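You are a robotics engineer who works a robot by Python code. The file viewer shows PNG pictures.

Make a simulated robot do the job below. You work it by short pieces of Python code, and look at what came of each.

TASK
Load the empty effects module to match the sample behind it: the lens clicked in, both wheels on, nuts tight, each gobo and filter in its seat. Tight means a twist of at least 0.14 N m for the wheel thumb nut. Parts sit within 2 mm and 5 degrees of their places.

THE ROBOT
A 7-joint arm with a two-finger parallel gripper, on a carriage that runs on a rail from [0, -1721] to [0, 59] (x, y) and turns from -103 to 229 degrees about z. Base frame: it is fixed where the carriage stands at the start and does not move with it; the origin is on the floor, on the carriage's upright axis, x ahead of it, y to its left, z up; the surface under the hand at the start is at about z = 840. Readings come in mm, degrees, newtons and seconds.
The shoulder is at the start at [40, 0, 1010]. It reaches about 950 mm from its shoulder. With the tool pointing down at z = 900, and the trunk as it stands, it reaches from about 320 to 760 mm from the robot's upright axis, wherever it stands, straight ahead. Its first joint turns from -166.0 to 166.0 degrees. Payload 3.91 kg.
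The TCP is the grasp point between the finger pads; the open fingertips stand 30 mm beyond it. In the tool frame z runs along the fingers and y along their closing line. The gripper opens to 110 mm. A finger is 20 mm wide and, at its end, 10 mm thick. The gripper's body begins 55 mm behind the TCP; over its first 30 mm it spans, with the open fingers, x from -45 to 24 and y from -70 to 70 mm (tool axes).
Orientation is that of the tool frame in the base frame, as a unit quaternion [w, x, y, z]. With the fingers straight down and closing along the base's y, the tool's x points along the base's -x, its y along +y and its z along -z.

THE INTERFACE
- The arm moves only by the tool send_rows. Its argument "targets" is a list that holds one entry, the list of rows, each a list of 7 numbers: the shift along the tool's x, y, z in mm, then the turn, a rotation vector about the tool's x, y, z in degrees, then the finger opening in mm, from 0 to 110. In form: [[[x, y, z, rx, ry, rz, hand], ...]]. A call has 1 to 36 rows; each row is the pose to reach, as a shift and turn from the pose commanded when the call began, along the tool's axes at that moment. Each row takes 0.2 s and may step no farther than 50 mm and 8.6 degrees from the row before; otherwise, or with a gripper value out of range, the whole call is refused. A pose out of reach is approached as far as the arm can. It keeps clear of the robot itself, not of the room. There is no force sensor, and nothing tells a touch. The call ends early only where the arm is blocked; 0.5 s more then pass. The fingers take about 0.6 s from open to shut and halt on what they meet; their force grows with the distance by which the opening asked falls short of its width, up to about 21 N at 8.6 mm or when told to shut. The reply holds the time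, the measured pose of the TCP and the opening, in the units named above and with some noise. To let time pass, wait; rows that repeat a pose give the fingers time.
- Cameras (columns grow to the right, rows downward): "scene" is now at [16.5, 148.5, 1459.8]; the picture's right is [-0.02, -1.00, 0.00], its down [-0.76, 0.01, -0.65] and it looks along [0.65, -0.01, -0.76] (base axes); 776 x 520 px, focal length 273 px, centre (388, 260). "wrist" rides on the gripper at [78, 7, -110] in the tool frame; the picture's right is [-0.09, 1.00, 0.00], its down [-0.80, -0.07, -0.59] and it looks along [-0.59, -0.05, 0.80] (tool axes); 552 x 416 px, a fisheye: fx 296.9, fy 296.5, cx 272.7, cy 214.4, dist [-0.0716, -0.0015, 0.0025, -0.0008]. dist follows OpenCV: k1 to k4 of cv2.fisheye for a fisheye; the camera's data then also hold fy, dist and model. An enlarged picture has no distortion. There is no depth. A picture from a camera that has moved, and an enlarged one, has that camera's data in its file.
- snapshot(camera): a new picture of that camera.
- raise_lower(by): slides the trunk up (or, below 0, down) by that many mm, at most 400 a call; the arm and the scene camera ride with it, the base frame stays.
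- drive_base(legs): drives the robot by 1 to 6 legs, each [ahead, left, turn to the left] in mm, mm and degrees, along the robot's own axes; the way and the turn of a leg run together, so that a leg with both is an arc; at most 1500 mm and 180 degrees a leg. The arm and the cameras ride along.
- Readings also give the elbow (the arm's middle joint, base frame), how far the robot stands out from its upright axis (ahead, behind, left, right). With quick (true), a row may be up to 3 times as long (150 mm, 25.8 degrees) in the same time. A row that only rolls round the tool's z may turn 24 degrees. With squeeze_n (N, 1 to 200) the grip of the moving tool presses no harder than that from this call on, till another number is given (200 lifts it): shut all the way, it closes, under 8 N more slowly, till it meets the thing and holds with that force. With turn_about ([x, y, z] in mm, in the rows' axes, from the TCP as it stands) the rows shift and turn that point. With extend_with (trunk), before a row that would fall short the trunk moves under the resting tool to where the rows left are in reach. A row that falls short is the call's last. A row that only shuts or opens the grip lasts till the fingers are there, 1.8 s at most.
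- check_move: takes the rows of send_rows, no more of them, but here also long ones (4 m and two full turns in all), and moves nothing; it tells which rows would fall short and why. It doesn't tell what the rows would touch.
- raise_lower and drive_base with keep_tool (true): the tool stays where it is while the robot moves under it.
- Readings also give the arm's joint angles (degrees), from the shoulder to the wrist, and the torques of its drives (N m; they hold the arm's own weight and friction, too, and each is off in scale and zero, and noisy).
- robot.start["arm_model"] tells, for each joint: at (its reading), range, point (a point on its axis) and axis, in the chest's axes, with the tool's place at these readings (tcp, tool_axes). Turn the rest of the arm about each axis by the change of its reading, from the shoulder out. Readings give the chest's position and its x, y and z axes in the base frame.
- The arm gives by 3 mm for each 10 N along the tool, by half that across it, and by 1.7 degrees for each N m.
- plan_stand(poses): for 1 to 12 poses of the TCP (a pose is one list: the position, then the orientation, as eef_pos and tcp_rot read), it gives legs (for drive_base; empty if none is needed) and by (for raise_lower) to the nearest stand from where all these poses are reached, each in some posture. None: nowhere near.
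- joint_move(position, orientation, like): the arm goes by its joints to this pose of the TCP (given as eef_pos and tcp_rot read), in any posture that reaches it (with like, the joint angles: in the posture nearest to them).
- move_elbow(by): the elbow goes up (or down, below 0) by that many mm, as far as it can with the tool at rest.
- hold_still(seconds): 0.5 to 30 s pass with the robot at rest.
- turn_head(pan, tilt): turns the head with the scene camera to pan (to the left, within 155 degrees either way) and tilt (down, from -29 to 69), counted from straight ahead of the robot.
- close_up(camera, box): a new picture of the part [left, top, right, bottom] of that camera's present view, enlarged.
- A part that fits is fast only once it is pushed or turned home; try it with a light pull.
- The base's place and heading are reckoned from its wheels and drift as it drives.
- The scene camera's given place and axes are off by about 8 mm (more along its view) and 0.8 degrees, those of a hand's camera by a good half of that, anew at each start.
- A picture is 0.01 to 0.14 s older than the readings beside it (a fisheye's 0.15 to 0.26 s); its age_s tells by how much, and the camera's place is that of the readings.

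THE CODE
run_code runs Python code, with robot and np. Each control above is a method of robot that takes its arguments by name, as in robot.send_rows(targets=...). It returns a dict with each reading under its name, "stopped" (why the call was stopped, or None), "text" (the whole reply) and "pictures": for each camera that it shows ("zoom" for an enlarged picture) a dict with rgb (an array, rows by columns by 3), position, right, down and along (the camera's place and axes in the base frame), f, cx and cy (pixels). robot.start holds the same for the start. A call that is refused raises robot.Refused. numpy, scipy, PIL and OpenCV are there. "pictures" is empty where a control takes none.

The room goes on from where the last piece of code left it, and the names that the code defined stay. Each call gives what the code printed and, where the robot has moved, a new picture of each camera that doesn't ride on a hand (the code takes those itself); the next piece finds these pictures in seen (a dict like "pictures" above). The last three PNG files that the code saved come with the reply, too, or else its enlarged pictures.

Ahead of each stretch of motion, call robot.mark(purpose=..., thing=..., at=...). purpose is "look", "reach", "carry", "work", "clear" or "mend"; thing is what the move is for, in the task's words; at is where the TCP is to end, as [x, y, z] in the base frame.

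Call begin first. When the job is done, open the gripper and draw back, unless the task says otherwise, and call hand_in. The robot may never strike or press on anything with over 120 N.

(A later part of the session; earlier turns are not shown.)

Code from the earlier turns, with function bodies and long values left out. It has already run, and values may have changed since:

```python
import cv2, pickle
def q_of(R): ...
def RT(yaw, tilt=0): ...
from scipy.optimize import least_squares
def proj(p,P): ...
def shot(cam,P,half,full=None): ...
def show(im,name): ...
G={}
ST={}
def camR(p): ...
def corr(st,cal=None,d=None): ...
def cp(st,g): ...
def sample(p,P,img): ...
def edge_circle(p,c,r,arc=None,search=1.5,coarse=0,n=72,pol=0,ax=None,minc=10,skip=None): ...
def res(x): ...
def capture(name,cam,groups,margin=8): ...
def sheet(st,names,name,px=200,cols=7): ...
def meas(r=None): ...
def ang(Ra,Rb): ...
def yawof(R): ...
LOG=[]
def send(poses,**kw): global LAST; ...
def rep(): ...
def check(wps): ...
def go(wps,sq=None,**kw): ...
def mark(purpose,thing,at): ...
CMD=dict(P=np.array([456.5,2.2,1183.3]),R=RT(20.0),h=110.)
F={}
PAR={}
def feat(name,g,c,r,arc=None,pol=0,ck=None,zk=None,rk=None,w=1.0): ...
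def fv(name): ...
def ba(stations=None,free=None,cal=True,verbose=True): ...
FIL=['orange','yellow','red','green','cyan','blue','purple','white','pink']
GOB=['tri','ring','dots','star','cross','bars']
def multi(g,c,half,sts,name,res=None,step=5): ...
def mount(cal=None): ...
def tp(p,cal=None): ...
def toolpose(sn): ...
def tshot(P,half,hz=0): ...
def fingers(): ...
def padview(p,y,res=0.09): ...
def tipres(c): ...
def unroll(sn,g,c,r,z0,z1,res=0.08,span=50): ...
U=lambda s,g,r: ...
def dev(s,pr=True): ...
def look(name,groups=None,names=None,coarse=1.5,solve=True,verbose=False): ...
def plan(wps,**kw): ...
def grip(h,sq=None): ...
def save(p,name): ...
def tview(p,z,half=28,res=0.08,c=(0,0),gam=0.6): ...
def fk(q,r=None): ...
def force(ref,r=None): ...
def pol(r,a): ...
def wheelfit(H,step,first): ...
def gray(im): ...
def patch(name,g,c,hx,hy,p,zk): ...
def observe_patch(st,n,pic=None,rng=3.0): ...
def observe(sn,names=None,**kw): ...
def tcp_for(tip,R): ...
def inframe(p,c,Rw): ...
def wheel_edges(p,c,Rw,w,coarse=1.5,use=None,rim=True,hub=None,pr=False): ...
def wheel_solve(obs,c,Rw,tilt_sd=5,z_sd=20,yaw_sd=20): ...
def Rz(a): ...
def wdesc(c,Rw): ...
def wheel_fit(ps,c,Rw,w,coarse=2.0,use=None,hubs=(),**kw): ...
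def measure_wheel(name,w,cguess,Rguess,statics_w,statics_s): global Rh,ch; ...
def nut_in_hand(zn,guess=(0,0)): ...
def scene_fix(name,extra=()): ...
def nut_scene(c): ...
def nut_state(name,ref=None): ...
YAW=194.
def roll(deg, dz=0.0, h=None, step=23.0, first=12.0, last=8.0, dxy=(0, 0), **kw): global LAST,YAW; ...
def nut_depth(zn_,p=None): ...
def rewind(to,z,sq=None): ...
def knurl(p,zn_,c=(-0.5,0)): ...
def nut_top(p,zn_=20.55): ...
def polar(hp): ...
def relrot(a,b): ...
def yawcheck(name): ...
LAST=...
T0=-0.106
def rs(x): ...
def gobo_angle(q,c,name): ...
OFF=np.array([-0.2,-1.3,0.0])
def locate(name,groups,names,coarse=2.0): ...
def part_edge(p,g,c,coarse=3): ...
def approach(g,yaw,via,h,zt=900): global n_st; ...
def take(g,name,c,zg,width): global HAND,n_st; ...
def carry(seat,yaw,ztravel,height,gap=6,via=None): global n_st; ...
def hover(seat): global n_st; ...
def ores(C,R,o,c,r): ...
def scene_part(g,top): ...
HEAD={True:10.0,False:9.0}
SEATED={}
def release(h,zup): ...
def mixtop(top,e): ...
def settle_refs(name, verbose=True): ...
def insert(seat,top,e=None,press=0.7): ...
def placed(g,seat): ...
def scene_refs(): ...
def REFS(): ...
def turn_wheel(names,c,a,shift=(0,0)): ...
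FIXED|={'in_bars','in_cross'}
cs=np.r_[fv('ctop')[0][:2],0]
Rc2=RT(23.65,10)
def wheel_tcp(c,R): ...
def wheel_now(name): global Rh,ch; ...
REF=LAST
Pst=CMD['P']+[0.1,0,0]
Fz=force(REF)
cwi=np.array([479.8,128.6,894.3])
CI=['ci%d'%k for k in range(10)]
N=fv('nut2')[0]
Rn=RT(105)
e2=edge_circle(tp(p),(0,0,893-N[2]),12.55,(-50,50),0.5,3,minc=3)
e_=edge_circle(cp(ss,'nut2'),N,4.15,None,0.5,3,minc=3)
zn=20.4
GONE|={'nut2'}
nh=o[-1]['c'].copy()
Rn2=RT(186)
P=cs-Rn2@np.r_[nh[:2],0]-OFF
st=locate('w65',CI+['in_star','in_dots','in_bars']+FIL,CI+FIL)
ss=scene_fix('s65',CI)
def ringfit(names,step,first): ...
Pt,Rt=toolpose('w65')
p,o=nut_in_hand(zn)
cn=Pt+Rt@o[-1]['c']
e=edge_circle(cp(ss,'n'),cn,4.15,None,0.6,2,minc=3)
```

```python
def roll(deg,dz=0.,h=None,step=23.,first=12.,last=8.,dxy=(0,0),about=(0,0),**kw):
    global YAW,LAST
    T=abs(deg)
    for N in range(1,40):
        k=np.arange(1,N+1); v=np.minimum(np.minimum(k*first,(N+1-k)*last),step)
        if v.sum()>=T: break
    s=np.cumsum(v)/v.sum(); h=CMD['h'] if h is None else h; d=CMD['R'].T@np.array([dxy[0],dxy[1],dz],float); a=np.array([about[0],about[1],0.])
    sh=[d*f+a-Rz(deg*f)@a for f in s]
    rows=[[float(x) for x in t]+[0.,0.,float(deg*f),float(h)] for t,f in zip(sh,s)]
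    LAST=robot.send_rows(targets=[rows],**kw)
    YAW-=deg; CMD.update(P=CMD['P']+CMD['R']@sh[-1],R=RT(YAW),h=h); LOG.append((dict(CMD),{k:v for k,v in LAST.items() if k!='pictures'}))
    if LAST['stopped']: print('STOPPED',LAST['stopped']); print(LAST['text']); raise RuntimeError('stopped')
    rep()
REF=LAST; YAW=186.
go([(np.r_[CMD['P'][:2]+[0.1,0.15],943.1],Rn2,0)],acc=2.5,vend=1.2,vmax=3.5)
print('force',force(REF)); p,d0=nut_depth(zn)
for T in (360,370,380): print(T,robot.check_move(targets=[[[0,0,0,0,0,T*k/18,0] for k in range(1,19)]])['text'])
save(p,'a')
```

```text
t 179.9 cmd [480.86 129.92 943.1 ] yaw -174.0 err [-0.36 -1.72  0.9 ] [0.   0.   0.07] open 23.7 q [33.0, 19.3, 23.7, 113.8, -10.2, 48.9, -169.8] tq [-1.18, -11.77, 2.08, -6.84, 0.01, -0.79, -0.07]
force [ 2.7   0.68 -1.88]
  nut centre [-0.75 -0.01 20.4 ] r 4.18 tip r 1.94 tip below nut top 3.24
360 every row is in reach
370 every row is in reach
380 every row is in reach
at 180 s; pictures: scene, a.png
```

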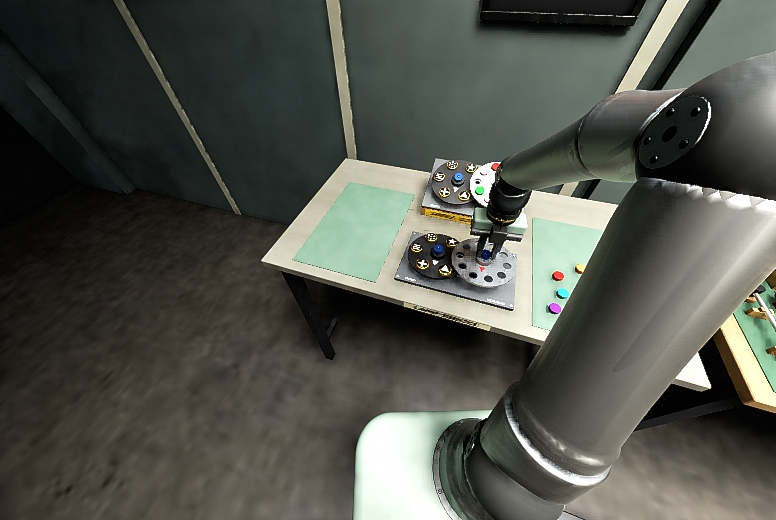

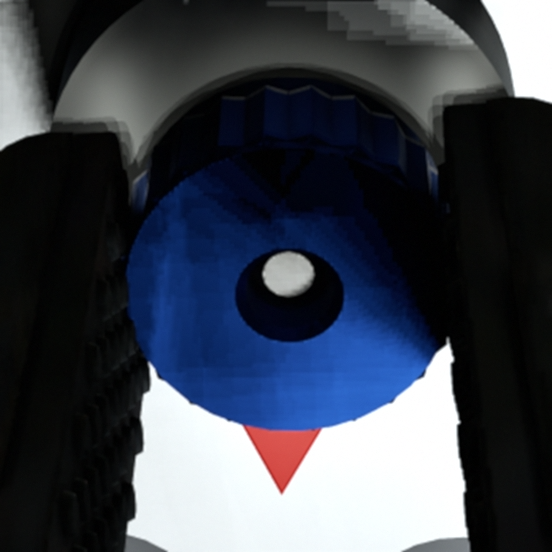

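```python
mark('work','thumb nut',[480,129.8,940.3])
try: roll(374,-0.9,dxy=(-0.3,0),about=(-0.55,0))
except robot.Refused as ex: print('refused',ex); roll(374,-0.9,dxy=(-0.6,0))
p,d=nut_depth(zn); assert d<2.7
def rewind(to,z,xy=(480.0,129.8)):
    grip(36); roll(YAW-to,z-CMD['P'][2],first=14,last=12,dxy=np.array(xy)-CMD['P'][:2]); grip(0)
for i in range(2):
    rewind(184,942.2-0.5*i); roll(374,-1.0); p,d=nut_depth(zn+0.3); print('twist %.2f'%(LAST['joint torques'][6]-T0))
save(p,'a')
```

```text
t 183.9 cmd [480.56 129.78 942.2 ] yaw 172.0 err [-0.36 -1.28  1.9 ] [ 0.11 -0.12 -0.15] open 23.7 q [-30.3, 26.4, -53.0, 114.0, 26.7, 52.4, 171.5] tq [-0.88, -10.9, -2.22, -4.82, 0.18, -0.18, -0.09]
  nut centre [-0.81 -0.01 20.4 ] r 4.13 tip r 1.98 tip below nut top 2.24
t 184.5 cmd [480.56 129.78 942.2 ] yaw 172.0 err [-0.86 -1.18 -0.3 ] [-0.01 -0.11 -0.26] open 36.0 q [-30.2, 26.5, -52.9, 114.1, 26.9, 52.3, 171.6] tq [-0.7, -12.36, -2.02, -5.72, 0.09, -0.09, -0.16]
t 188.5 cmd [480.  129.8 942.2] yaw -176.0 err [ 0.3 -0.4  0.7] [-0.23 -0.12  0.01] open 36.0 q [30.5, 18.9, 20.9, 114.0, -9.2, 48.5, -168.5] tq [-0.6, -12.84, 2.43, -6.03, 0.17, -0.06, -0.12]
t 189.0 cmd [480.  129.8 942.2] yaw -176.0 err [ 0.3 -0.3  0.7] [-0.23 -0.12  0.01] open 24.1 q [30.5, 18.9, 20.9, 114.0, -9.2, 48.5, -168.6] tq [-0.9, -13.32, 2.0, -6.16, 0.13, -0.04, -0.06]
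t 193.0 cmd [480.  129.8 941.2] yaw 170.0 err [ 1.3 -0.8  1.5] [ 0.   0.  -0.1] open 24.1 q [-34.0, 29.2, -58.5, 114.0, 31.1, 54.0, 169.7] tq [-0.41, -12.61, -2.53, -5.96, 0.24, -0.35, -0.1]
  nut centre [-1.43 -0.07 20.7 ] r 4.11 tip r 2.01 tip below nut top 1.37
twist 0.01
t 193.6 cmd [480.  129.8 941.2] yaw 170.0 err [ 1.4 -0.9  1.6] [ 0.   0.  -0.1] open 35.9 q [-34.0, 29.2, -58.4, 114.0, 31.1, 53.9, 169.7] tq [-1.06, -11.63, -2.83, -5.67, 0.07, -0.07, -0.13]
t 197.6 cmd [480.  129.8 941.7] yaw -176.0 err [ 1.  -0.5  1.4] [-0.11 -0.    0.24] open 35.9 q [27.6, 18.7, 17.5, 114.0, -7.6, 48.3, -170.2] tq [-0.64, -12.89, 2.16, -6.13, 0.12, -0.13, -0.11]
t 198.1 cmd [480.  129.8 941.7] yaw -176.0 err [ 1.  -0.7  1.3] [-0.11 -0.12 -0.1 ] open 24.0 q [27.6, 18.7, 17.4, 114.0, -7.5, 48.3, -169.9] tq [-0.68, -13.46, 2.37, -6.1, 0.27, -0.17, -0.08]
t 202.2 cmd [480.  129.8 940.7] yaw 170.0 err [-0.3 -1.1  0.4] [-0.12 -0.1  -0.33] open 24.0 q [-36.9, 31.8, -62.9, 114.2, 34.6, 55.3, 166.8] tq [-0.45, -11.93, -3.02, -5.74, 0.35, -0.3, -0.14]
  nut centre [-0.77 -0.03 20.7 ] r 4.18 tip r 2.02 tip below nut top 0.14
twist -0.03
at 202 s; pictures: scene, a.png
```

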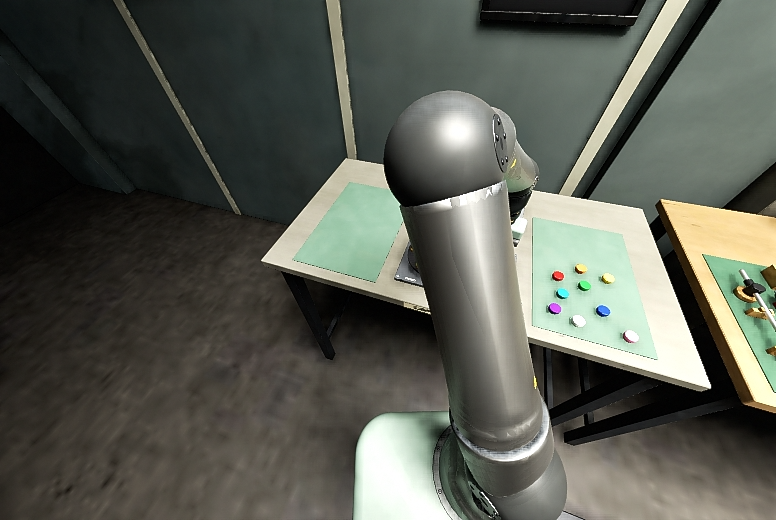

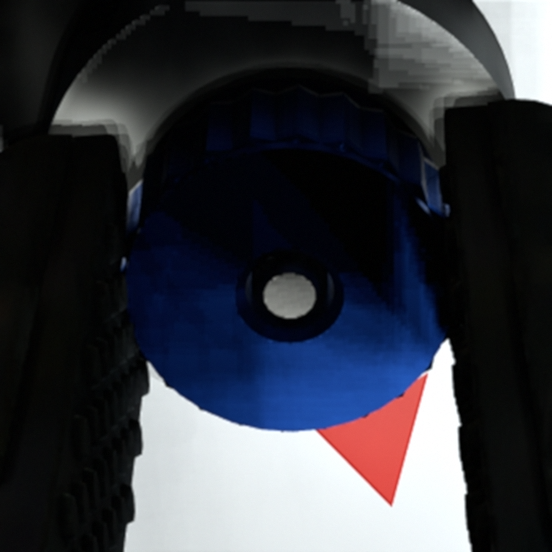

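```python
rewind(184,941.2); roll(374,-0.9,last=5); p,d=nut_depth(zn+0.3); print('twist %.2f'%(LAST['joint torques'][6]-T0))
K=[knurl(p,zn+.3)]
roll(1.6,0,first=0.2,last=0.2,step=0.2); print('twist %.2f'%(LAST['joint torques'][6]-T0))
p,d=nut_depth(zn+0.3); K.append(knurl(p,zn+.3)); save(p,'a'); show(np.vstack(K),'b')
```

```text
t 202.7 cmd [480.  129.8 940.7] yaw 170.0 err [-0.2 -1.   0.4] [-0.12 -0.1  -0.33] open 36.3 q [-36.9, 31.8, -62.9, 114.2, 34.6, 55.3, 166.9] tq [-0.47, -12.45, -3.1, -5.32, 0.11, -0.11, -0.17]
t 206.8 cmd [480.  129.8 941.2] yaw -176.0 err [ 0.2 -1.6  0.2] [0.23 0.12 0.24] open 36.3 q [25.1, 18.6, 14.3, 113.9, -5.9, 48.2, -171.9] tq [-0.69, -13.24, 2.05, -6.1, 0.22, -0.12, -0.1]
t 207.3 cmd [480.  129.8 941.2] yaw -176.0 err [ 0.2 -1.1  0.1] [0.23 0.12 0.24] open 24.0 q [25.1, 18.6, 14.3, 113.9, -5.8, 48.2, -171.9] tq [-0.38, -13.44, 1.49, -6.0, 0.05, -0.02, -0.11]
t 211.5 cmd [480.  129.8 940.3] yaw 170.0 err [-0.7 -1.1  0.6] [ 0.11 -0.01  0.24] open 24.0 q [-38.5, 33.5, -65.7, 114.1, 37.1, 56.8, 164.2] tq [-0.77, -12.49, -3.59, -5.4, 0.31, -0.13, 0.03]
  nut centre [-0.02  0.01 20.7 ] r 4.16 tip r 2.02 tip below nut top -0.77
twist 0.14
t 213.3 cmd [480.  129.8 940.3] yaw 168.4 err [-0.7 -1.   0.6] [ 0.23 -0.02  0.35] open 23.9 q [-40.2, 35.8, -68.9, 114.2, 40.1, 58.4, 163.1] tq [-0.99, -11.85, -4.27, -5.02, 0.28, -0.06, 0.1]
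twist 0.21
  nut centre [ 0.11  0.02 20.7 ] r 4.17 tip r 2.02 tip below nut top -0.82
at 213 s; pictures: scene, a.png, b.png
```

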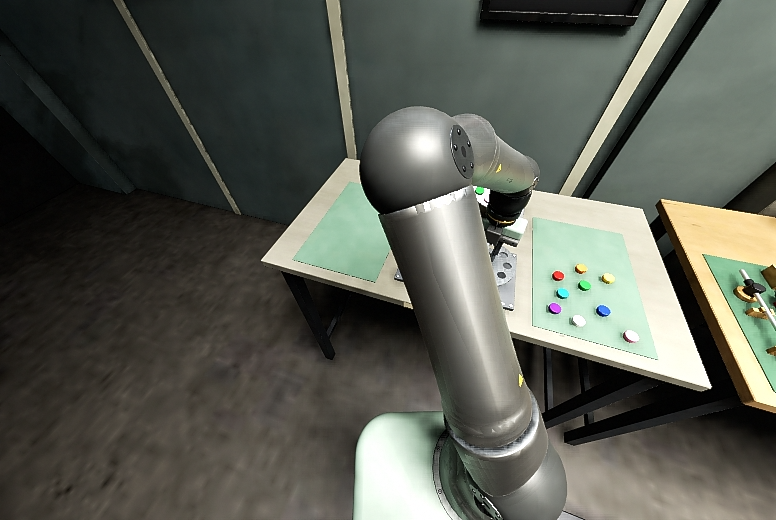

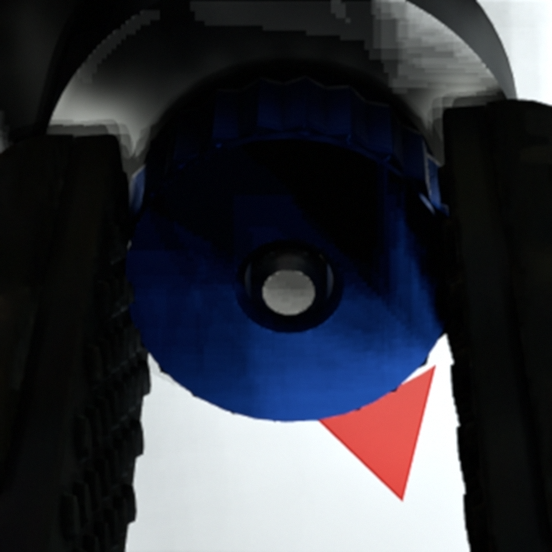

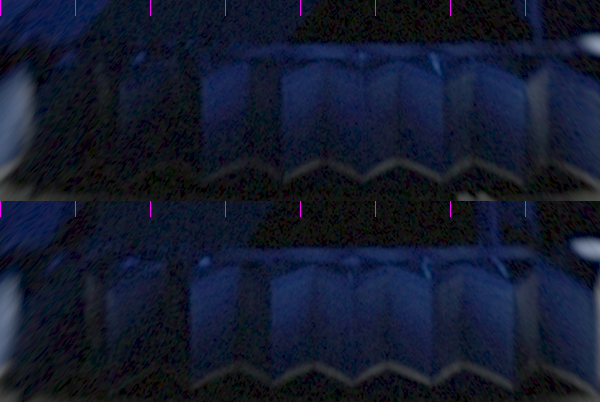

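```python
SEAT=dict(blue=0,yellow=1,purple=2,orange=3,cyan=4,red=5,white=6,green=8,pink=9)
PLAN=[('cyan',-95),('red',-72),('blue',-60),('white',-42),('yellow',-30),('purple',-8),('orange',26),('green',36),('pink',62)]
def clearance(g,yaw,done,op=37):
    s=fv('ci%d'%SEAT[g])[0][:2]; R=RT(yaw); best=99
    for c,r in [(fv('ci%d'%SEAT[o])[0][:2],13.5) for o in done]+[(np.array([480.1,128.8]),20)]:
        v=R.T@np.r_[c-s,0]; dx=max(abs(v[0])-10,0); dy=max(abs(v[1])-op/2-10,13.5-abs(v[1]),0); best=min(best,np.hypot(dx,dy)-r)
    return round(best,1)
print([(g,clearance(g,y,[o for o,_ in PLAN[:i]])) for i,(g,y) in enumerate(PLAN)])
HEAD[False]=8.6
def REFS(): return [n for n in CI+['tG','tC']+sorted(FIXED) if n not in GONE]
FIXED-={'in_ring'}
mark('clear','thumb nut',CMD['P']+[0,0,30]); grip(38)
name,c=approach('cyan',-95,[(CMD['P']+[0,0,30],RT(-180),38),([474,10,968],RT(-135),38)],38,zt=898)
save(ST[name]['full'],'w')
```

```text
[('cyan', np.float64(10.3)), ('red', np.float64(11.6)), ('blue', np.float64(10.3)), ('white', np.float64(11.3)), ('yellow', np.float64(10.5)), ('purple', np.float64(11.0)), ('orange', np.float64(9.3)), ('green', np.float64(11.6)), ('pink', np.float64(9.3))]
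t 213.8 cmd [480.  129.8 940.3] yaw 168.4 err [-0.8 -1.   0.6] [ 0.1  -0.13  0.01] open 37.7 q [-40.3, 35.9, -69.1, 114.2, 40.2, 58.4, 163.6] tq [-0.48, -11.71, -4.06, -5.32, 0.23, 0.0, -0.06]
t 218.1 cmd [469.92 -79.28 898.  ] yaw -95.0 err [ 2.08 -0.82  0.1 ] [-0.08 -0.08  0.13] open 37.7 q [5.1, 30.0, -42.7, 113.6, 27.8, 46.8, 51.4] tq [-0.93, -14.19, -2.19, -5.03, 0.07, 0.0, -0.11]
{'orange': 0.05, 'red': 0.04, 'cyan': 0.11, 'purple': 0.07, 'white': 0.05}
w52 vision-cmd [ 0.64 -1.99 -0.72] [ 0.04 -0.17  0.1 ] tip [ 0.73 -1.97 -0.72] | reading-cmd [ 2.08 -0.82  0.1 ]
cyan seen at [469.8  -80.45 856.31] scene None
at 218 s; pictures: scene, w.png
```

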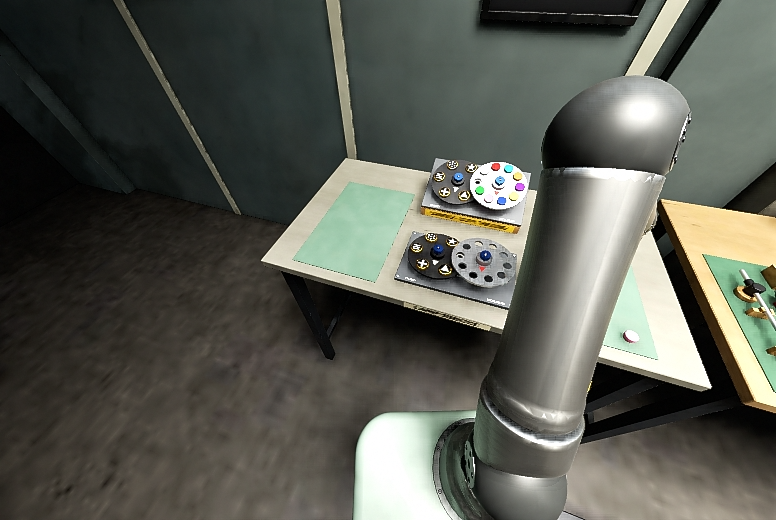

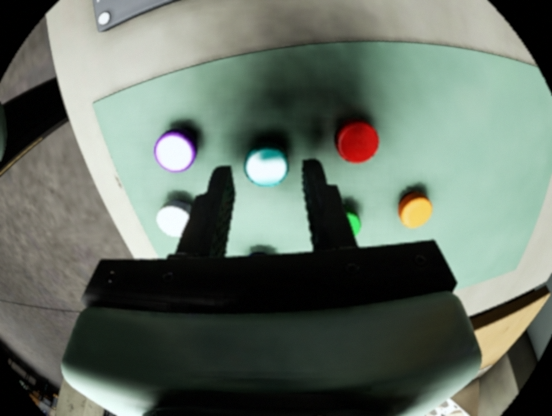

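```python
HEAD[False]=9.1
def set_cwheel(x,z=None):
    for k,n in enumerate(CI):
        p_=pol(60,x[2]+18+36*k); old=fv(n)[0]; PAR['x:'+n],PAR['y:'+n]=p_[0]+x[0],p_[1]+x[1]
        for g,sn in SEATED.items():
            if sn==n: PAR['x:in_'+g]+=PAR['x:'+n]-old[0]; PAR['y:in_'+g]+=PAR['y:'+n]-old[1]
        for s in ST.values(): s['obs'].pop(n,None)
CWX=np.array([480.16,128.79,180.05])
def scene_cwheel(update=True):
    global CWX
    ss=capture('sn','scene',['tG','tC','in_bars','in_cross','in_dots','in_tri']+[g for g in FIL if g not in GONE]); observe('sn',['tG','tC','in_bars','in_cross','in_dots','in_tri']+[g for g in FIL if g not in GONE],coarse=1.5)
    ba(['sn'],free=[],cal=False,verbose=False); ss['pics']['wheel']=shot('scene',(480,128.7,894.5),85,cp(ss,'full')); p=cp(ss,'wheel'); nref=len(ss['obs']); del ST['sn']
    pts=[]
    for k,n in enumerate(CI):
        if n in GONE: continue
        e=edge_circle(p,*fv(n),None,0.55,2.5,minc=4)
        if e and e['sd']<0.1 and e['frac']>0.7 and abs(e['r']-11)<0.3: pts.append((k,e['c'][:2]))
    if len(pts)<2 or nref<2: print('scene: wheel hidden'); return
    f=least_squares(lambda x:np.r_[np.concatenate([(pol(60,x[2]+18+36*k)[:2]+x[:2]-c)/0.1 for k,c in pts]),(x[:2]-CWX[:2])/0.5],CWX,loss='soft_l1')
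    print('scene wheel',f.x,[k for k,_ in pts],'max res %.2f'%(abs(f.fun[:-2]).max()*0.1),'refs',nref)
    if update: CWX=f.x; set_cwheel(CWX)
scene_cwheel()
take('cyan',name,c,879.8,26.3)
save(HAND['p'],'b')
name,top=carry('ci4',-95,964,15.2)
save(ST[name]['full'],'w'); p,e=scene_part('cyan',top); show(np.hstack([p['rgb'],cv2.resize(tshot([5,0,30],30,8)['rgb'],(520,520))]),'a')
```

```text
scene wheel [480.08 129.02 180.03] [0, 1, 2, 3, 4, 5, 6, 7, 8, 9] max res 0.15 refs 7
t 219.1 cmd [469.07 -78.48 879.8 ] yaw -95.0 err [ 0.43 -0.92 -0.4 ] [-0.08 -0.08  0.13] open 37.7 q [6.3, 31.7, -41.1, 114.6, 29.6, 44.4, 49.9] tq [-1.1, -14.38, -2.1, -5.38, 0.09, 0.07, -0.06]
t 219.6 cmd [469.07 -78.48 879.8 ] yaw -95.0 err [ 0.53 -0.82 -0.4 ] [-0.08 -0.08  0.13] open 26.0 q [6.3, 31.7, -41.1, 114.6, 29.6, 44.4, 50.0] tq [-0.7, -14.18, -2.06, -4.9, 0.16, -0.05, -0.11]
{'red': 0.04, 'purple': 0.06, 'white': 0.06}
w53 vision-cmd [ 0.11 -2.04 -0.69] [ 0.05 -0.19  0.11] tip [ 0.2  -2.02 -0.69] | reading-cmd [ 0.53 -0.82 -0.4 ]
in hand [-0.09 -0.07 23.  ] r 13.45 sd 0.05 frac 0.92
t 222.6 cmd [537.43 111.89 938.78] yaw -95.0 err [ 0.17  0.01 -0.28] [-0.08 -0.08  0.13] open 26.0 q [-16.9, 31.3, -42.8, 103.3, 25.4, 55.3, 78.5] tq [-0.66, -14.88, -2.21, -6.04, 0.16, 0.03, -0.11]
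{'ci0': 0.02, 'ci1': 0.06, 'ci5': 0.04, 'ci6': 0.02, 'ci7': 0.06, 'ci8': 0.08, 'ci9': 0.08, 'in_tri': 0.27}
w54 vision-cmd [-0.83 -0.98  0.54] [-0.2  -0.09  0.04] tip [-0.78 -1.08  0.54] | reading-cmd [ 0.17  0.01 -0.28]
in hand [-0.11 -0.03 23.  ] r 13.46 part top [536.6  110.72 916.32] seat [537.15 110.5  894.58] miss [-0.55  0.22]
at 223 s; pictures: scene, b.png, w.png, a.png
```

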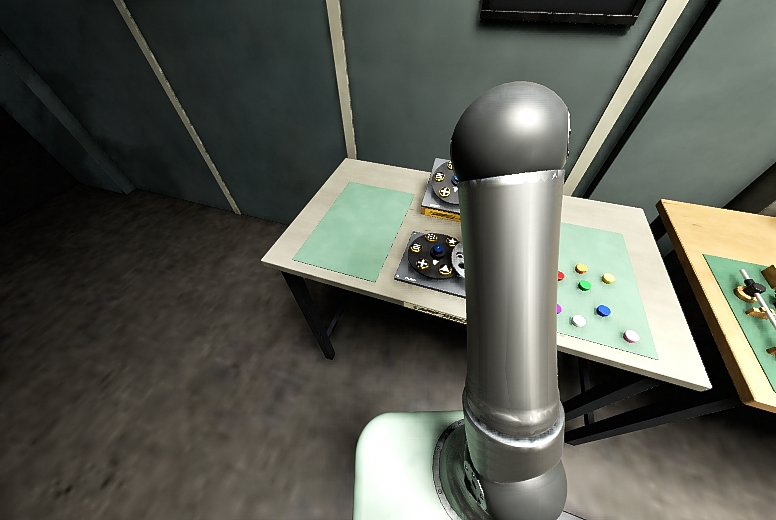

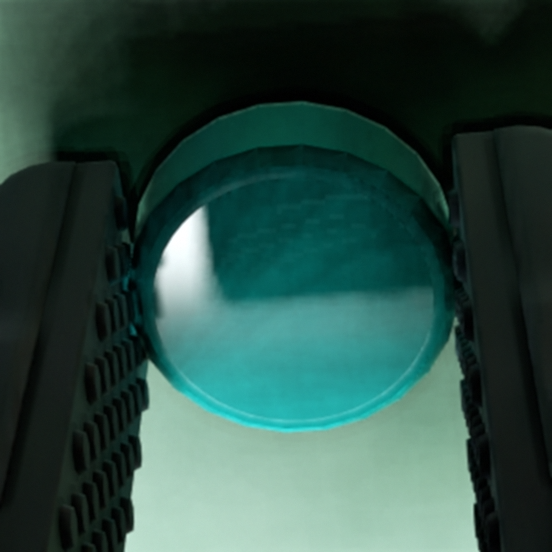

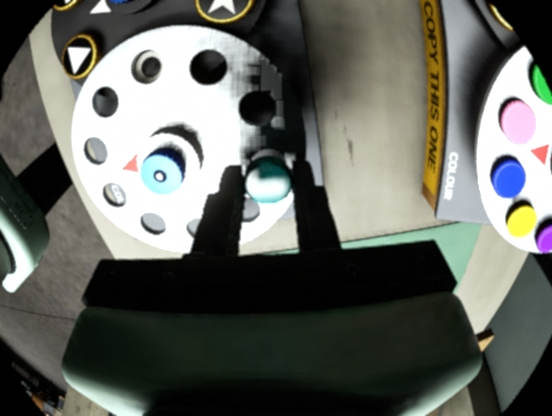

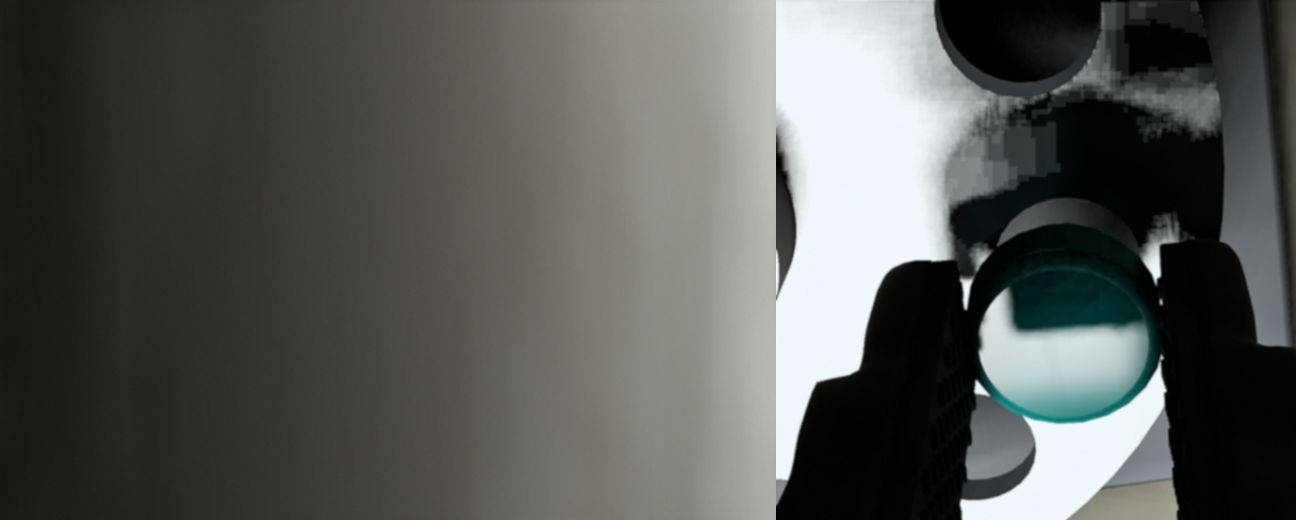

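```python
FIXED=set()
def REFS(): return [n for n in CI+sorted(FIXED) if n not in GONE]
def next_filter(g,yaw,via,ypick=None):
    name,c=approach(g,yaw if ypick is None else ypick,via,38,zt=898)
    scene_cwheel()
    take(g,name,c,879.7,26.2)
    seat='ci%d'%SEAT[g]
    name,top=carry(seat,yaw,964,15.2)
    st=ST[name]; fw=cp(st,'full')
    # check the filters already seated
    for o in FIL:
        k='in_'+o
        if k in F and k not in FIXED:
            try:
                st['pics'][k]=shot('wrist',G[k][0],20,fw); e=part_edge(cp(st,k),o,fv(k)[0],2.5)
                if e and e['sd']<0.1 and e['frac']>0.75 and abs(e['r']-13.45)<0.25:
                    print('  seated',o,'off',(e['c']-fv(SEATED[o])[0])[:2],'r %.2f'%e['r'])
                    if np.linalg.norm((e['c']-fv(SEATED[o])[0])[:2])<0.9: PAR['x:'+k],PAR['y:'+k]=e['c'][:2]; FIXED.add(k)
            except Exception as ex: pass
    save(st['full'],'w'); save(tshot([5,0,30],30,8),'a')
    return name,top
insert('ci4',top,None,press=0.5)
via=release(38,962); placed('cyan','ci4')
name,top=next_filter('red',-72,via)
```

```text
t 223.5 cmd [537.87 111.71 926.18] yaw -95.0 err [-0.17 -0.71  1.42] [0.   0.   0.06] open 26.0 q [-16.3, 32.3, -42.0, 103.8, 26.3, 54.0, 77.9] tq [-1.1, -15.41, -2.53, -5.9, 0.09, -0.02, -0.08]
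force [-0.01 -0.25  0.56]
t 224.1 cmd [537.87 111.71 926.18] yaw -95.0 err [-0.07 -0.71  1.32] [-0.08 -0.08  0.06] open 37.7 q [-16.3, 32.3, -42.0, 103.8, 26.3, 54.0, 77.9] tq [-0.76, -15.11, -2.3, -5.92, 0.16, -0.04, -0.12]
t 226.7 cmd [526.23 -71.39 898.  ] yaw -72.0 err [-0.43 -0.81  0.3 ] [-0.23 -0.12 -0.02] open 37.7 q [9.3, 34.3, -35.9, 103.5, 25.2, 50.3, 35.1] tq [-0.59, -15.89, -1.86, -5.67, 0.21, -0.12, -0.14]
{'red': 0.04, 'green': 0.09, 'purple': 0.06, 'white': 0.04}
w55 vision-cmd [-0.45 -1.23  0.51] [-0.11 -0.08  0.08] tip [-0.4  -1.29  0.51] | reading-cmd [-0.43 -0.81  0.3 ]
red seen at [526.   -72.61 856.31] scene None
scene wheel [479.97 128.86 180.95] [0, 1, 2, 3, 5, 6, 8, 9] max res 0.14 refs 7
t 227.7 cmd [526.41 -71.33 879.7 ] yaw -72.0 err [-0.31 -0.57  1.5 ] [-0.23 -0.12 -0.02] open 37.7 q [10.1, 35.9, -34.8, 104.1, 26.5, 48.2, 34.3] tq [-1.03, -16.08, -1.97, -5.64, 0.18, 0.05, -0.07]
t 228.2 cmd [526.41 -71.33 879.7 ] yaw -72.0 err [-0.21 -0.47  1.4 ] [-0.23 -0.12 -0.02] open 25.4 q [10.1, 35.9, -34.8, 104.0, 26.4, 48.3, 34.3] tq [-0.32, -16.38, -1.85, -5.29, 0.21, -0.12, -0.15]
{'purple': 0.03, 'white': 0.08}
w56 vision-cmd [-0.4  -1.13 -0.05] [-0.07 -0.01  0.06] tip [-0.39 -1.17 -0.05] | reading-cmd [-0.21 -0.47  1.4 ]
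in hand [-0.38  0.02 23.35] r 13.45 sd 0.06 frac 0.99
t 231.2 cmd [536.78 150.   939.13] yaw -72.0 err [ 0.52 -2.4   0.27] [ 0.16  0.03 -0.02] open 25.4 q [-16.0, 29.9, -35.9, 102.3, 21.2, 54.7, 63.3] tq [-1.17, -15.9, -1.69, -5.91, 0.16, -0.11, -0.14]
{'ci0': 0.03, 'ci1': 0.02, 'ci2': 0.02, 'ci6': 0.03, 'ci7': 0.03, 'ci8': 0.03, 'ci9': 0.02}
w57 vision-cmd [ 0.   -1.63  0.19] [ 0.13  0.07 -0.03] tip [-0.04 -1.57  0.19] | reading-cmd [ 0.52 -2.4   0.27]
in hand [-0.58 -0.02 23.35] r 13.38 part top [536.91 147.86 915.97] seat [536.72 148.34 894.58] miss [ 0.2  -0.49]
  seated cyan off [0.32 0.45] r 13.40
at 231 s; pictures: scene, w.png, a.png
```

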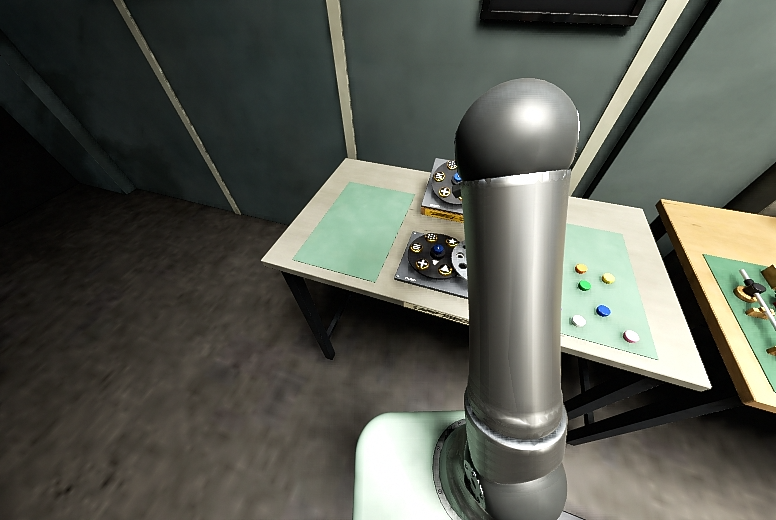

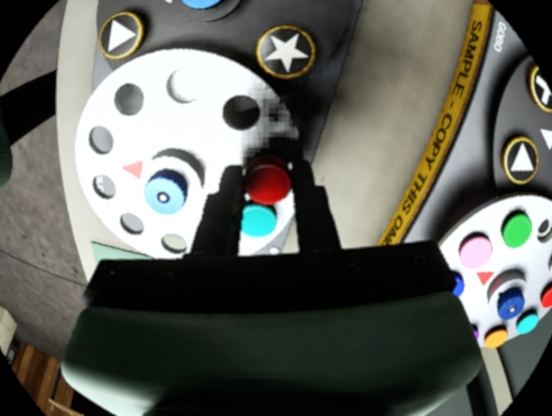

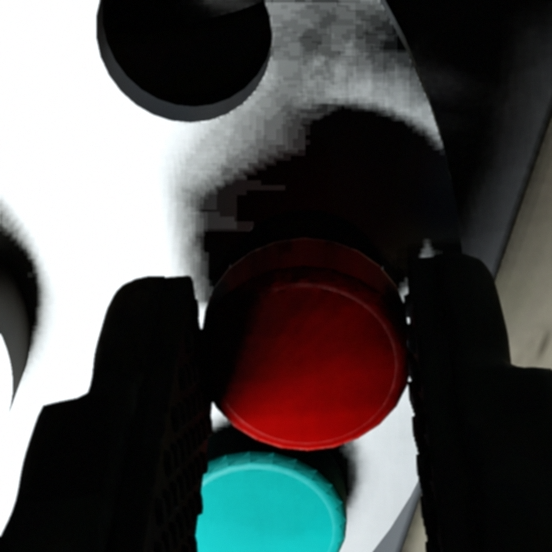

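```python
insert('ci5',top,None,press=0.5); hover('ci5')
via=release(38,962); placed('red','ci5')
name,top=next_filter('blue',-60,via)
```

```text
t 232.2 cmd [536.62 150.39 926.53] yaw -72.0 err [-0.62 -1.49  1.67] [ 0.13  0.19 -0.02] open 25.4 q [-15.6, 30.9, -35.3, 103.0, 21.9, 53.2, 62.8] tq [-0.79, -15.79, -1.8, -6.06, 0.06, -0.01, -0.07]
force [-0.41 -0.43  0.49]
{'ci0': 0.03, 'ci1': 0.03, 'ci6': 0.03, 'ci7': 0.03, 'ci8': 0.02, 'ci9': 0.03, 'in_cyan': 0.03}
w58 vision-cmd [ 0.09 -1.54  0.61] [ 0.07  0.02 -0.76] tip [ 0.09 -1.51  0.61] | reading-cmd [-0.62 -1.49  1.67]
in hand [-0.39  0.02 23.35] r 13.47 part top [536.85 148.51 903.79] seat [536.72 148.34 894.58] miss [0.13 0.16]
t 232.8 cmd [536.62 150.39 926.53] yaw -72.0 err [-0.62 -1.49  1.67] [ 0.16  0.03 -0.02] open 37.7 q [-15.6, 30.9, -35.3, 103.0, 21.9, 53.2, 62.8] tq [-0.78, -15.51, -1.77, -5.99, 0.16, -0.04, -0.11]
t 235.9 cmd [ 447.34 -168.63  898.  ] yaw -60.0 err [-0.94 -0.97 -0.2 ] [-0.06 -0.1   0.1 ] open 37.7 q [21.6, 30.3, -36.5, 110.4, 24.2, 47.0, 8.8] tq [-0.78, -15.06, -1.74, -5.27, 0.16, -0.08, -0.12]
{'orange': 0.06, 'green': 0.05, 'blue': 0.06, 'white': 0.03, 'pink': 0.02}
w59 vision-cmd [-0.2  -1.52  1.25] [-0.1  -0.09  0.04] tip [-0.15 -1.57  1.25] | reading-cmd [-0.94 -0.97 -0.2 ]
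blue seen at [ 447.14 -169.85  856.31] scene None
scene wheel [480.03 128.95 181.8 ] [0, 1, 2, 3, 6, 8, 9] max res 0.16 refs 6
t 236.8 cmd [ 447.3  -168.28  879.7 ] yaw -60.0 err [-1.1  -1.82  1.  ] [-0.1   0.06 -0.1 ] open 37.7 q [22.7, 32.0, -35.2, 111.1, 25.7, 44.7, 7.6] tq [-0.6, -15.33, -1.63, -5.13, 0.19, -0.08, -0.15]
t 237.4 cmd [ 447.3  -168.28  879.7 ] yaw -60.0 err [-1.2  -1.82  0.9 ] [-0.1   0.06 -0.1 ] open 25.8 q [22.7, 32.1, -35.2, 111.1, 25.7, 44.7, 7.6] tq [-0.74, -15.05, -1.75, -5.16, 0.14, -0.02, -0.12]
{'orange': 0.09, 'green': 0.07, 'white': 0.04, 'pink': 0.02}
w60 vision-cmd [-0.09 -2.14 -0.79] [-0.04  0.04 -0.03] tip [-0.11 -2.16 -0.79] | reading-cmd [-1.2  -1.82  0.9 ]
in hand [ 0.32 -0.07 22.84] r 13.47 sd 0.06 frac 0.96
t 240.7 cmd [424.   109.69 938.61] yaw -60.0 err [ 1.2  -0.69  0.09] [-0.1   0.06 -0.1 ] open 25.8 q [-15.0, 13.0, -32.8, 124.7, 9.9, 44.7, 55.8] tq [-1.32, -10.77, 0.12, -5.5, 0.07, 0.04, -0.08]
{'ci1': 0.03, 'ci6': 0.03, 'ci7': 0.03, 'ci8': 0.05, 'ci9': 0.04}
w61 vision-cmd [-0.37 -0.51  0.27] [ 0.   -0.05  0.04] tip [-0.34 -0.51  0.27] | reading-cmd [ 1.2  -0.69  0.09]
in hand [ 0.28  0.   22.84] r 13.50 part top [423.51 109.42 916.05] seat [423.58 108.63 894.58] miss [-0.06  0.79]
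  seated red off [-0.08  0.26] r 13.28
at 241 s; pictures: scene, w.png, a.png
```

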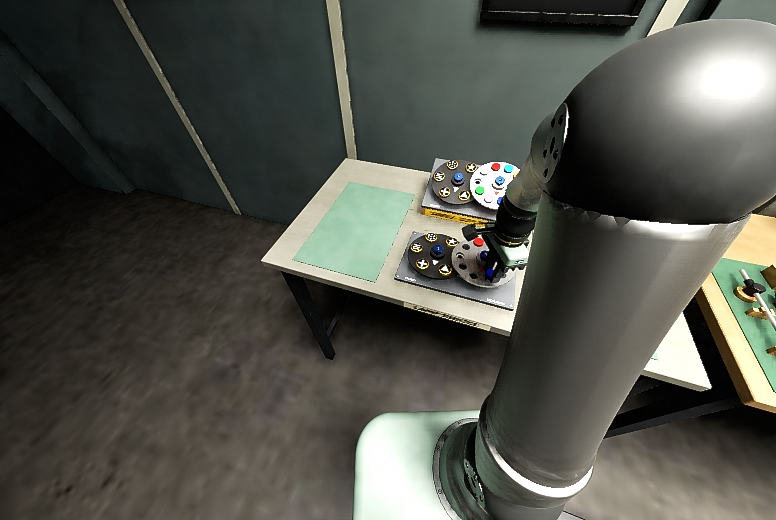

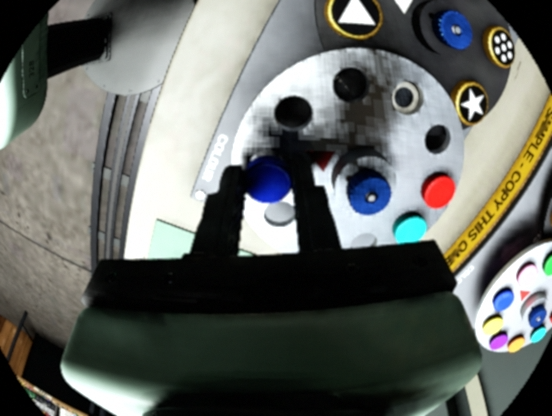

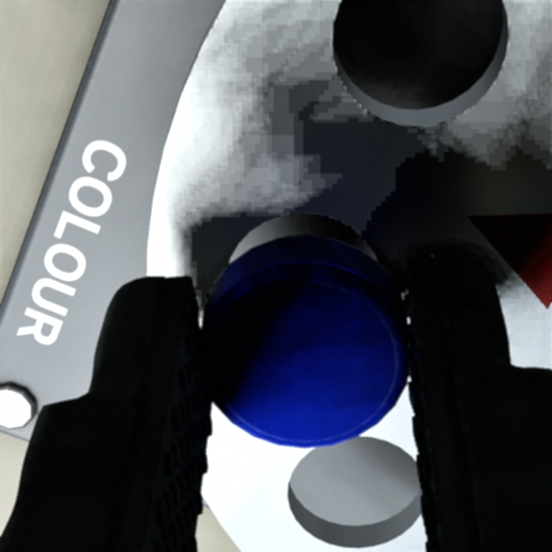

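```python
n_st=70
insert('ci0',top,None,press=0.5); hover('ci0')
via=release(38,962); placed('blue','ci0')
name,top=next_filter('white',-42,via)
```

```text
t 241.8 cmd [424.05 109.05 926.01] yaw -60.0 err [-0.55 -1.25  0.49] [-0.1   0.06 -0.1 ] open 25.8 q [-14.3, 14.4, -32.3, 125.5, 11.2, 42.7, 54.5] tq [-1.1, -10.51, -0.08, -5.02, 0.04, -0.02, -0.07]
force [ 0.17 -0.37 -1.44]
{'ci1': 0.02, 'ci6': 0.03, 'ci7': 0.03, 'ci8': 0.03, 'ci9': 0.03, 'in_red': 0.08}
w71 vision-cmd [-0.42 -1.19  0.6 ] [-0.1  -0.1  -0.04] tip [-0.36 -1.24  0.6 ] | reading-cmd [-0.55 -1.25  0.49]
in hand [ 0.25  0.01 22.84] r 13.48 part top [423.56 108.05 903.78] seat [423.58 108.63 894.58] miss [-0.02 -0.58]
t 242.3 cmd [424.05 109.05 926.01] yaw -60.0 err [-0.85 -0.75  0.39] [-0.1   0.06 -0.1 ] open 37.9 q [-14.4, 14.4, -32.3, 125.6, 11.2, 42.7, 54.6] tq [-0.42, -10.1, -0.04, -5.78, 0.21, 0.01, -0.14]
t 245.3 cmd [ 398.92 -109.14  898.  ] yaw -42.0 err [-0.52 -2.86  1.1 ] [-0.04 -0.11 -0.09] open 37.9 q [14.6, 21.2, -37.2, 123.8, 19.6, 40.6, -2.9] tq [-0.54, -12.06, -0.87, -4.89, 0.16, 0.02, -0.15]
{'purple': 0.06, 'white': 0.07}
w72 vision-cmd [ 0.28 -1.6  -0.52] [-0.08  0.06  0.16] tip [ 0.25 -1.64 -0.52] | reading-cmd [-0.52 -2.86  1.1 ]
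white seen at [ 398.64 -110.39  856.31] scene None
scene wheel [479.94 128.93 181.87] [1, 2, 3, 6, 7, 8, 9] max res 0.13 refs 6
t 246.2 cmd [ 398.4  -108.75  879.7 ] yaw -42.0 err [ 0.8  -0.95  1.  ] [ 0.    0.   -0.09] open 37.9 q [16.2, 23.3, -35.6, 124.6, 21.8, 38.1, -4.8] tq [-0.75, -12.37, -0.81, -5.01, 0.15, -0.01, -0.14]
t 246.8 cmd [ 398.4  -108.75  879.7 ] yaw -42.0 err [ 0.8  -0.85  0.8 ] [ 0.    0.   -0.09] open 25.8 q [16.2, 23.3, -35.5, 124.6, 21.9, 38.0, -4.8] tq [-0.85, -11.49, -0.81, -4.73, 0.05, 0.0, -0.04]
{'purple': 0.04}
w73 vision-cmd [ 0.12 -2.09 -0.05] [-0.07 -0.04 -0.14] tip [ 0.14 -2.13 -0.05] | reading-cmd [ 0.8  -0.85  0.8 ]
in hand [ 0.   -0.06 23.39] r 13.46 sd 0.05 frac 0.85
t 250.3 cmd [513.85 179.94 939.17] yaw -42.0 err [-0.45 -1.34  0.73] [-0.08 -0.21  0.06] open 25.8 q [-16.0, 26.1, -29.4, 106.0, 15.8, 51.9, 41.3] tq [-1.21, -15.18, -0.87, -6.51, 0.09, 0.06, -0.06]
{'ci1': 0.03, 'ci2': 0.03, 'ci7': 0.04, 'ci8': 0.02, 'ci9': 0.03, 'in_red': 0.06}
w74 vision-cmd [-0.45 -0.34 -0.32] [-0.09 -0.08 -0.08] tip [-0.41 -0.39 -0.32] | reading-cmd [-0.45 -1.34  0.73]
in hand [-0.13 -0.08 23.39] r 13.38 part top [513.47 179.41 915.46] seat [513.61 178.6  894.58] miss [-0.13  0.82]
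  seated blue off [-0.14  0.12] r 13.35
at 250 s; pictures: scene, w.png, a.png
```

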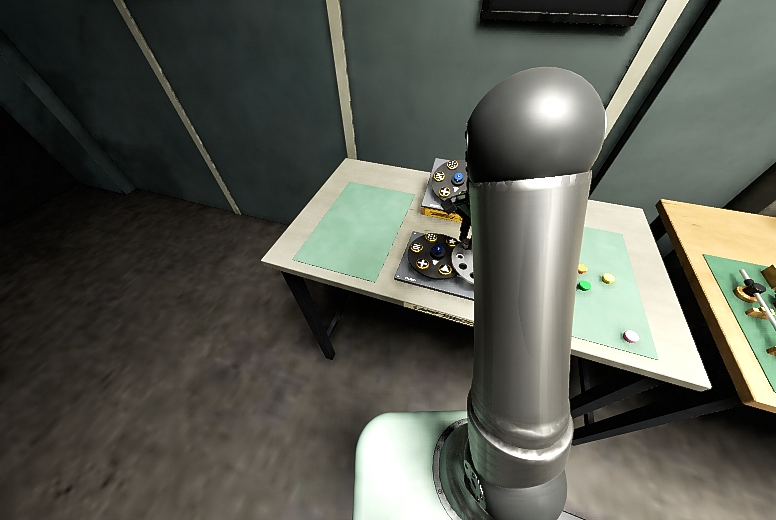

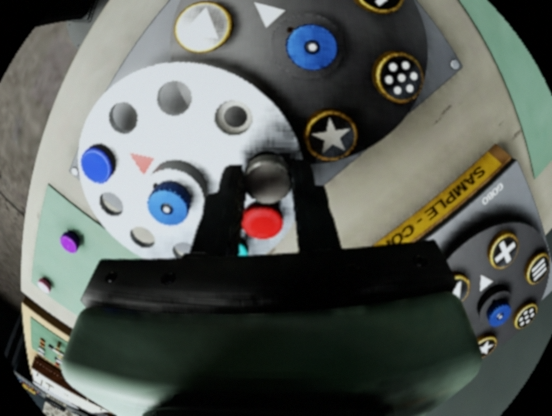

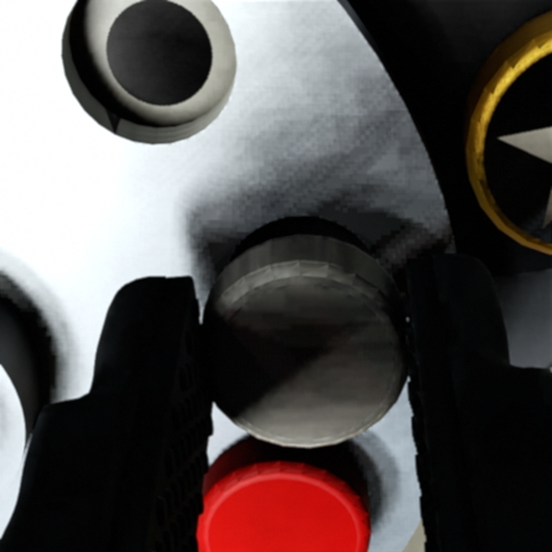

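```python
def insert(seat,top,e=None,press=0.5,gain=0.6):
    s=fv(seat)[0]; REF=LAST; g=HAND['g']; miss=(s-top)[:2]
    if np.linalg.norm(miss)>1.5: raise RuntimeError('far off')
    xy=CMD['P'][:2]+miss*gain
    go([(np.r_[xy,CMD['P'][2]-2.5],CMD['R'],0),(np.r_[xy,s[2]+HEAD[g in GOB]+HAND['c'][2]-press],CMD['R'],0)],acc=3,vend=1.5,vmax=5,blend=2)
    Fz=force(REF); print('force',Fz)
    if Fz[2]<-8: save(tshot([5,0,25],35,8),'a'); raise RuntimeError('it binds')
    nm,t=hover(seat)
    if t[2]>s[2]+HEAD[False]+1.5: raise RuntimeError('not down')
insert('ci6',top)
via=release(38,962); placed('white','ci6')
name,top=next_filter('yellow',-30,via+[([525,60,965],RT(-38),38)])
```

```text
t 251.3 cmd [513.93 179.45 926.57] yaw -42.0 err [-1.03 -1.05  0.03] [-0.08 -0.21  0.06] open 25.8 q [-15.5, 27.1, -28.9, 106.6, 16.5, 50.4, 40.7] tq [-0.52, -15.35, -0.94, -5.82, 0.17, -0.06, -0.12]
force [ 0.37 -0.09 -1.19]
{'ci1': 0.02, 'ci2': 0.03, 'ci7': 0.02, 'ci8': 0.03, 'ci9': 0.04, 'in_blue': 0.05, 'in_red': 0.04}
w75 vision-cmd [-0.41 -1.11  1.69] [-0.08 -0.08 -0.29] tip [-0.36 -1.16  1.69] | reading-cmd [-1.03 -1.05  0.03]
in hand [-0.09 -0.07 23.39] r 13.41 part top [513.57 178.2  904.87] seat [513.61 178.6  894.58] miss [-0.03 -0.4 ]
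t 251.9 cmd [513.93 179.45 926.57] yaw -42.0 err [-1.13 -1.15  0.03] [-0.08 -0.21  0.06] open 37.7 q [-15.5, 27.1, -28.9, 106.6, 16.5, 50.4, 40.7] tq [-0.77, -14.67, -0.96, -6.09, 0.15, 0.01, -0.11]
t 255.4 cmd [ 558.34 -195.5   898.  ] yaw -30.0 err [ 0.56 -2.    0.4 ] [-0.05  0.25 -0.13] open 37.7 q [29.0, 42.5, -27.9, 85.6, 21.9, 57.5, -12.3] tq [-0.76, -19.53, -1.76, -6.04, 0.17, -0.09, -0.14]
{'orange': 0.04, 'yellow': 0.05, 'green': 0.09}
w76 vision-cmd [ 0.46 -1.97  0.96] [-0.15  0.07 -0.25] tip [ 0.42 -2.05  0.96] | reading-cmd [ 0.56 -2.    0.4 ]
yellow seen at [ 558.01 -196.71  856.31] scene None
scene wheel [479.9  128.87 182.12] [1, 2, 3, 7, 8, 9] max res 0.16 refs 6
t 256.3 cmd [ 557.59 -194.66  879.7 ] yaw -30.0 err [ 0.61 -1.94  1.8 ] [-0.08  0.14 -0.13] open 37.7 q [29.3, 43.9, -27.3, 86.3, 22.5, 55.5, -12.8] tq [-0.66, -19.58, -1.87, -5.8, 0.14, -0.07, -0.12]
t 256.9 cmd [ 557.59 -194.66  879.7 ] yaw -30.0 err [ 0.61 -1.94  1.8 ] [-0.08  0.14 -0.13] open 26.1 q [29.3, 43.9, -27.3, 86.3, 22.5, 55.5, -12.8] tq [-0.73, -19.57, -1.95, -6.1, 0.14, -0.03, -0.11]
{'orange': 0.04, 'green': 0.07}
w77 vision-cmd [ 1.23 -2.38 -0.28] [-0.09  0.08 -0.2 ] tip [ 1.19 -2.43 -0.28] | reading-cmd [ 0.61 -1.94  1.8 ]
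in hand [ 1.28  0.05 23.19] r 13.74 sd 0.10 frac 0.89
t 260.4 cmd [447.73  79.67 938.97] yaw -30.0 err [ 0.87 -1.17 -0.97] [-0.08  0.14 -0.13] open 26.1 q [-4.5, 15.4, -26.8, 120.6, 9.5, 46.2, 22.2] tq [-0.4, -11.38, 0.13, -5.71, 0.22, -0.11, -0.15]
{'ci7': 0.08, 'ci8': 0.03, 'ci9': 0.07, 'in_blue': 0.07, 'in_red': 0.08}
w78 vision-cmd [ 0.17 -0.97  0.1 ] [-0.02  0.04 -0.11] tip [ 0.14 -0.98  0.1 ] | reading-cmd [ 0.87 -1.17 -0.97]
in hand [ 0.8  -0.04 23.19] r 13.50 part top [447.17  79.06 915.88] seat [446.45  79.06 894.58] miss [0.72 0.  ]
  seated white off [-0.4   0.02] r 13.27
at 260 s; pictures: scene, w.png, a.png
```

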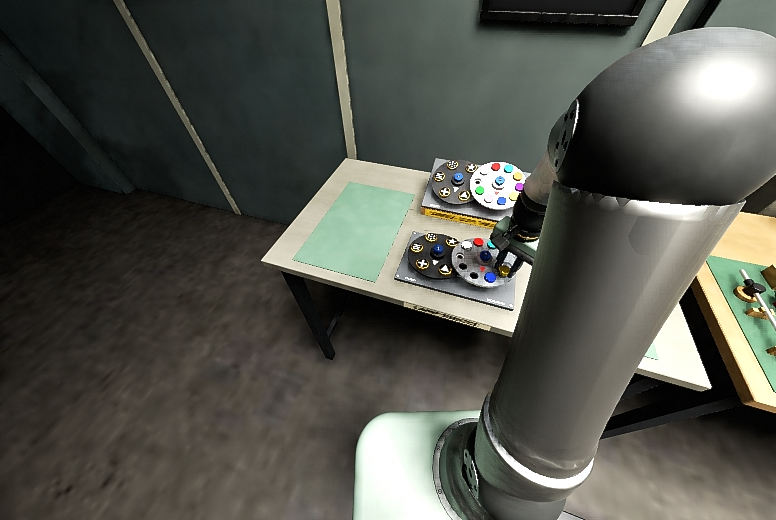

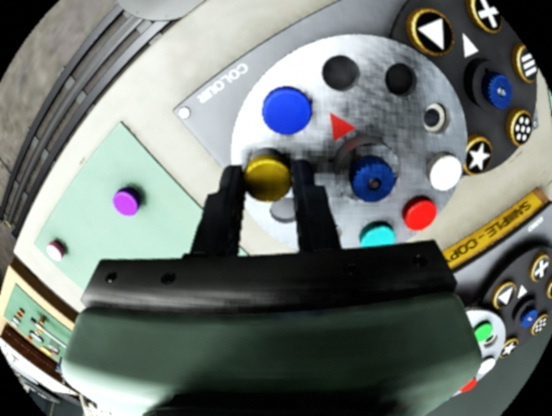

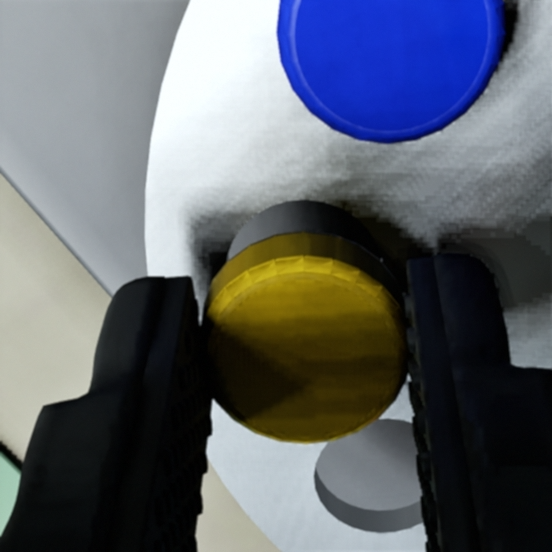

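```python
def knurl_world(p,c,ztop):
    a0=np.degrees(np.arctan2(*(p['position']-c)[[1,0]])); a0=15*round(a0/15)
    a=np.radians(a0+np.linspace(-60,60,600)); zs=np.arange(ztop+3,ztop-13,-0.08); Z_,A_=np.meshgrid(zs,a,indexing='ij')
    uv=proj(p,np.stack([c[0]+12.8*np.cos(A_),c[1]+12.8*np.sin(A_),Z_],-1)).astype(np.float32)
    im=cv2.remap(p['rgb'],uv[...,0],uv[...,1],cv2.INTER_CUBIC); im=(255*(im/255.)**0.5).astype(np.uint8)
    for d in range(-60,61,15): u=int((d+60)*5); cv2.line(im,(u,0),(u,15),(255,0,255),1)
    return im
def nuts_check(st):
    fw=cp(st,'full'); ims=[]
    for key in ['gtop','ctop']:
        c=fv(key)[0]; st['pics']['n']=shot('wrist',c-[0,0,5],20,fw); p=cp(st,'n')
        e=edge_circle(p,c-[0,0,0.85],12.55,(-50,50),0.5,1.5,minc=3); print(key,e['c']-c,e['r'])
        ims.append(knurl_world(p,e['c'],c[2]-0.85))
    show(np.vstack(ims),'b')
nuts_check(ST[name])
```

```text
gtop [-0.18  0.24 -0.85] 12.562667092365961
ctop [-0.09  0.35 -0.85] 12.551597326095267
at 260 s; pictures: b.png
```

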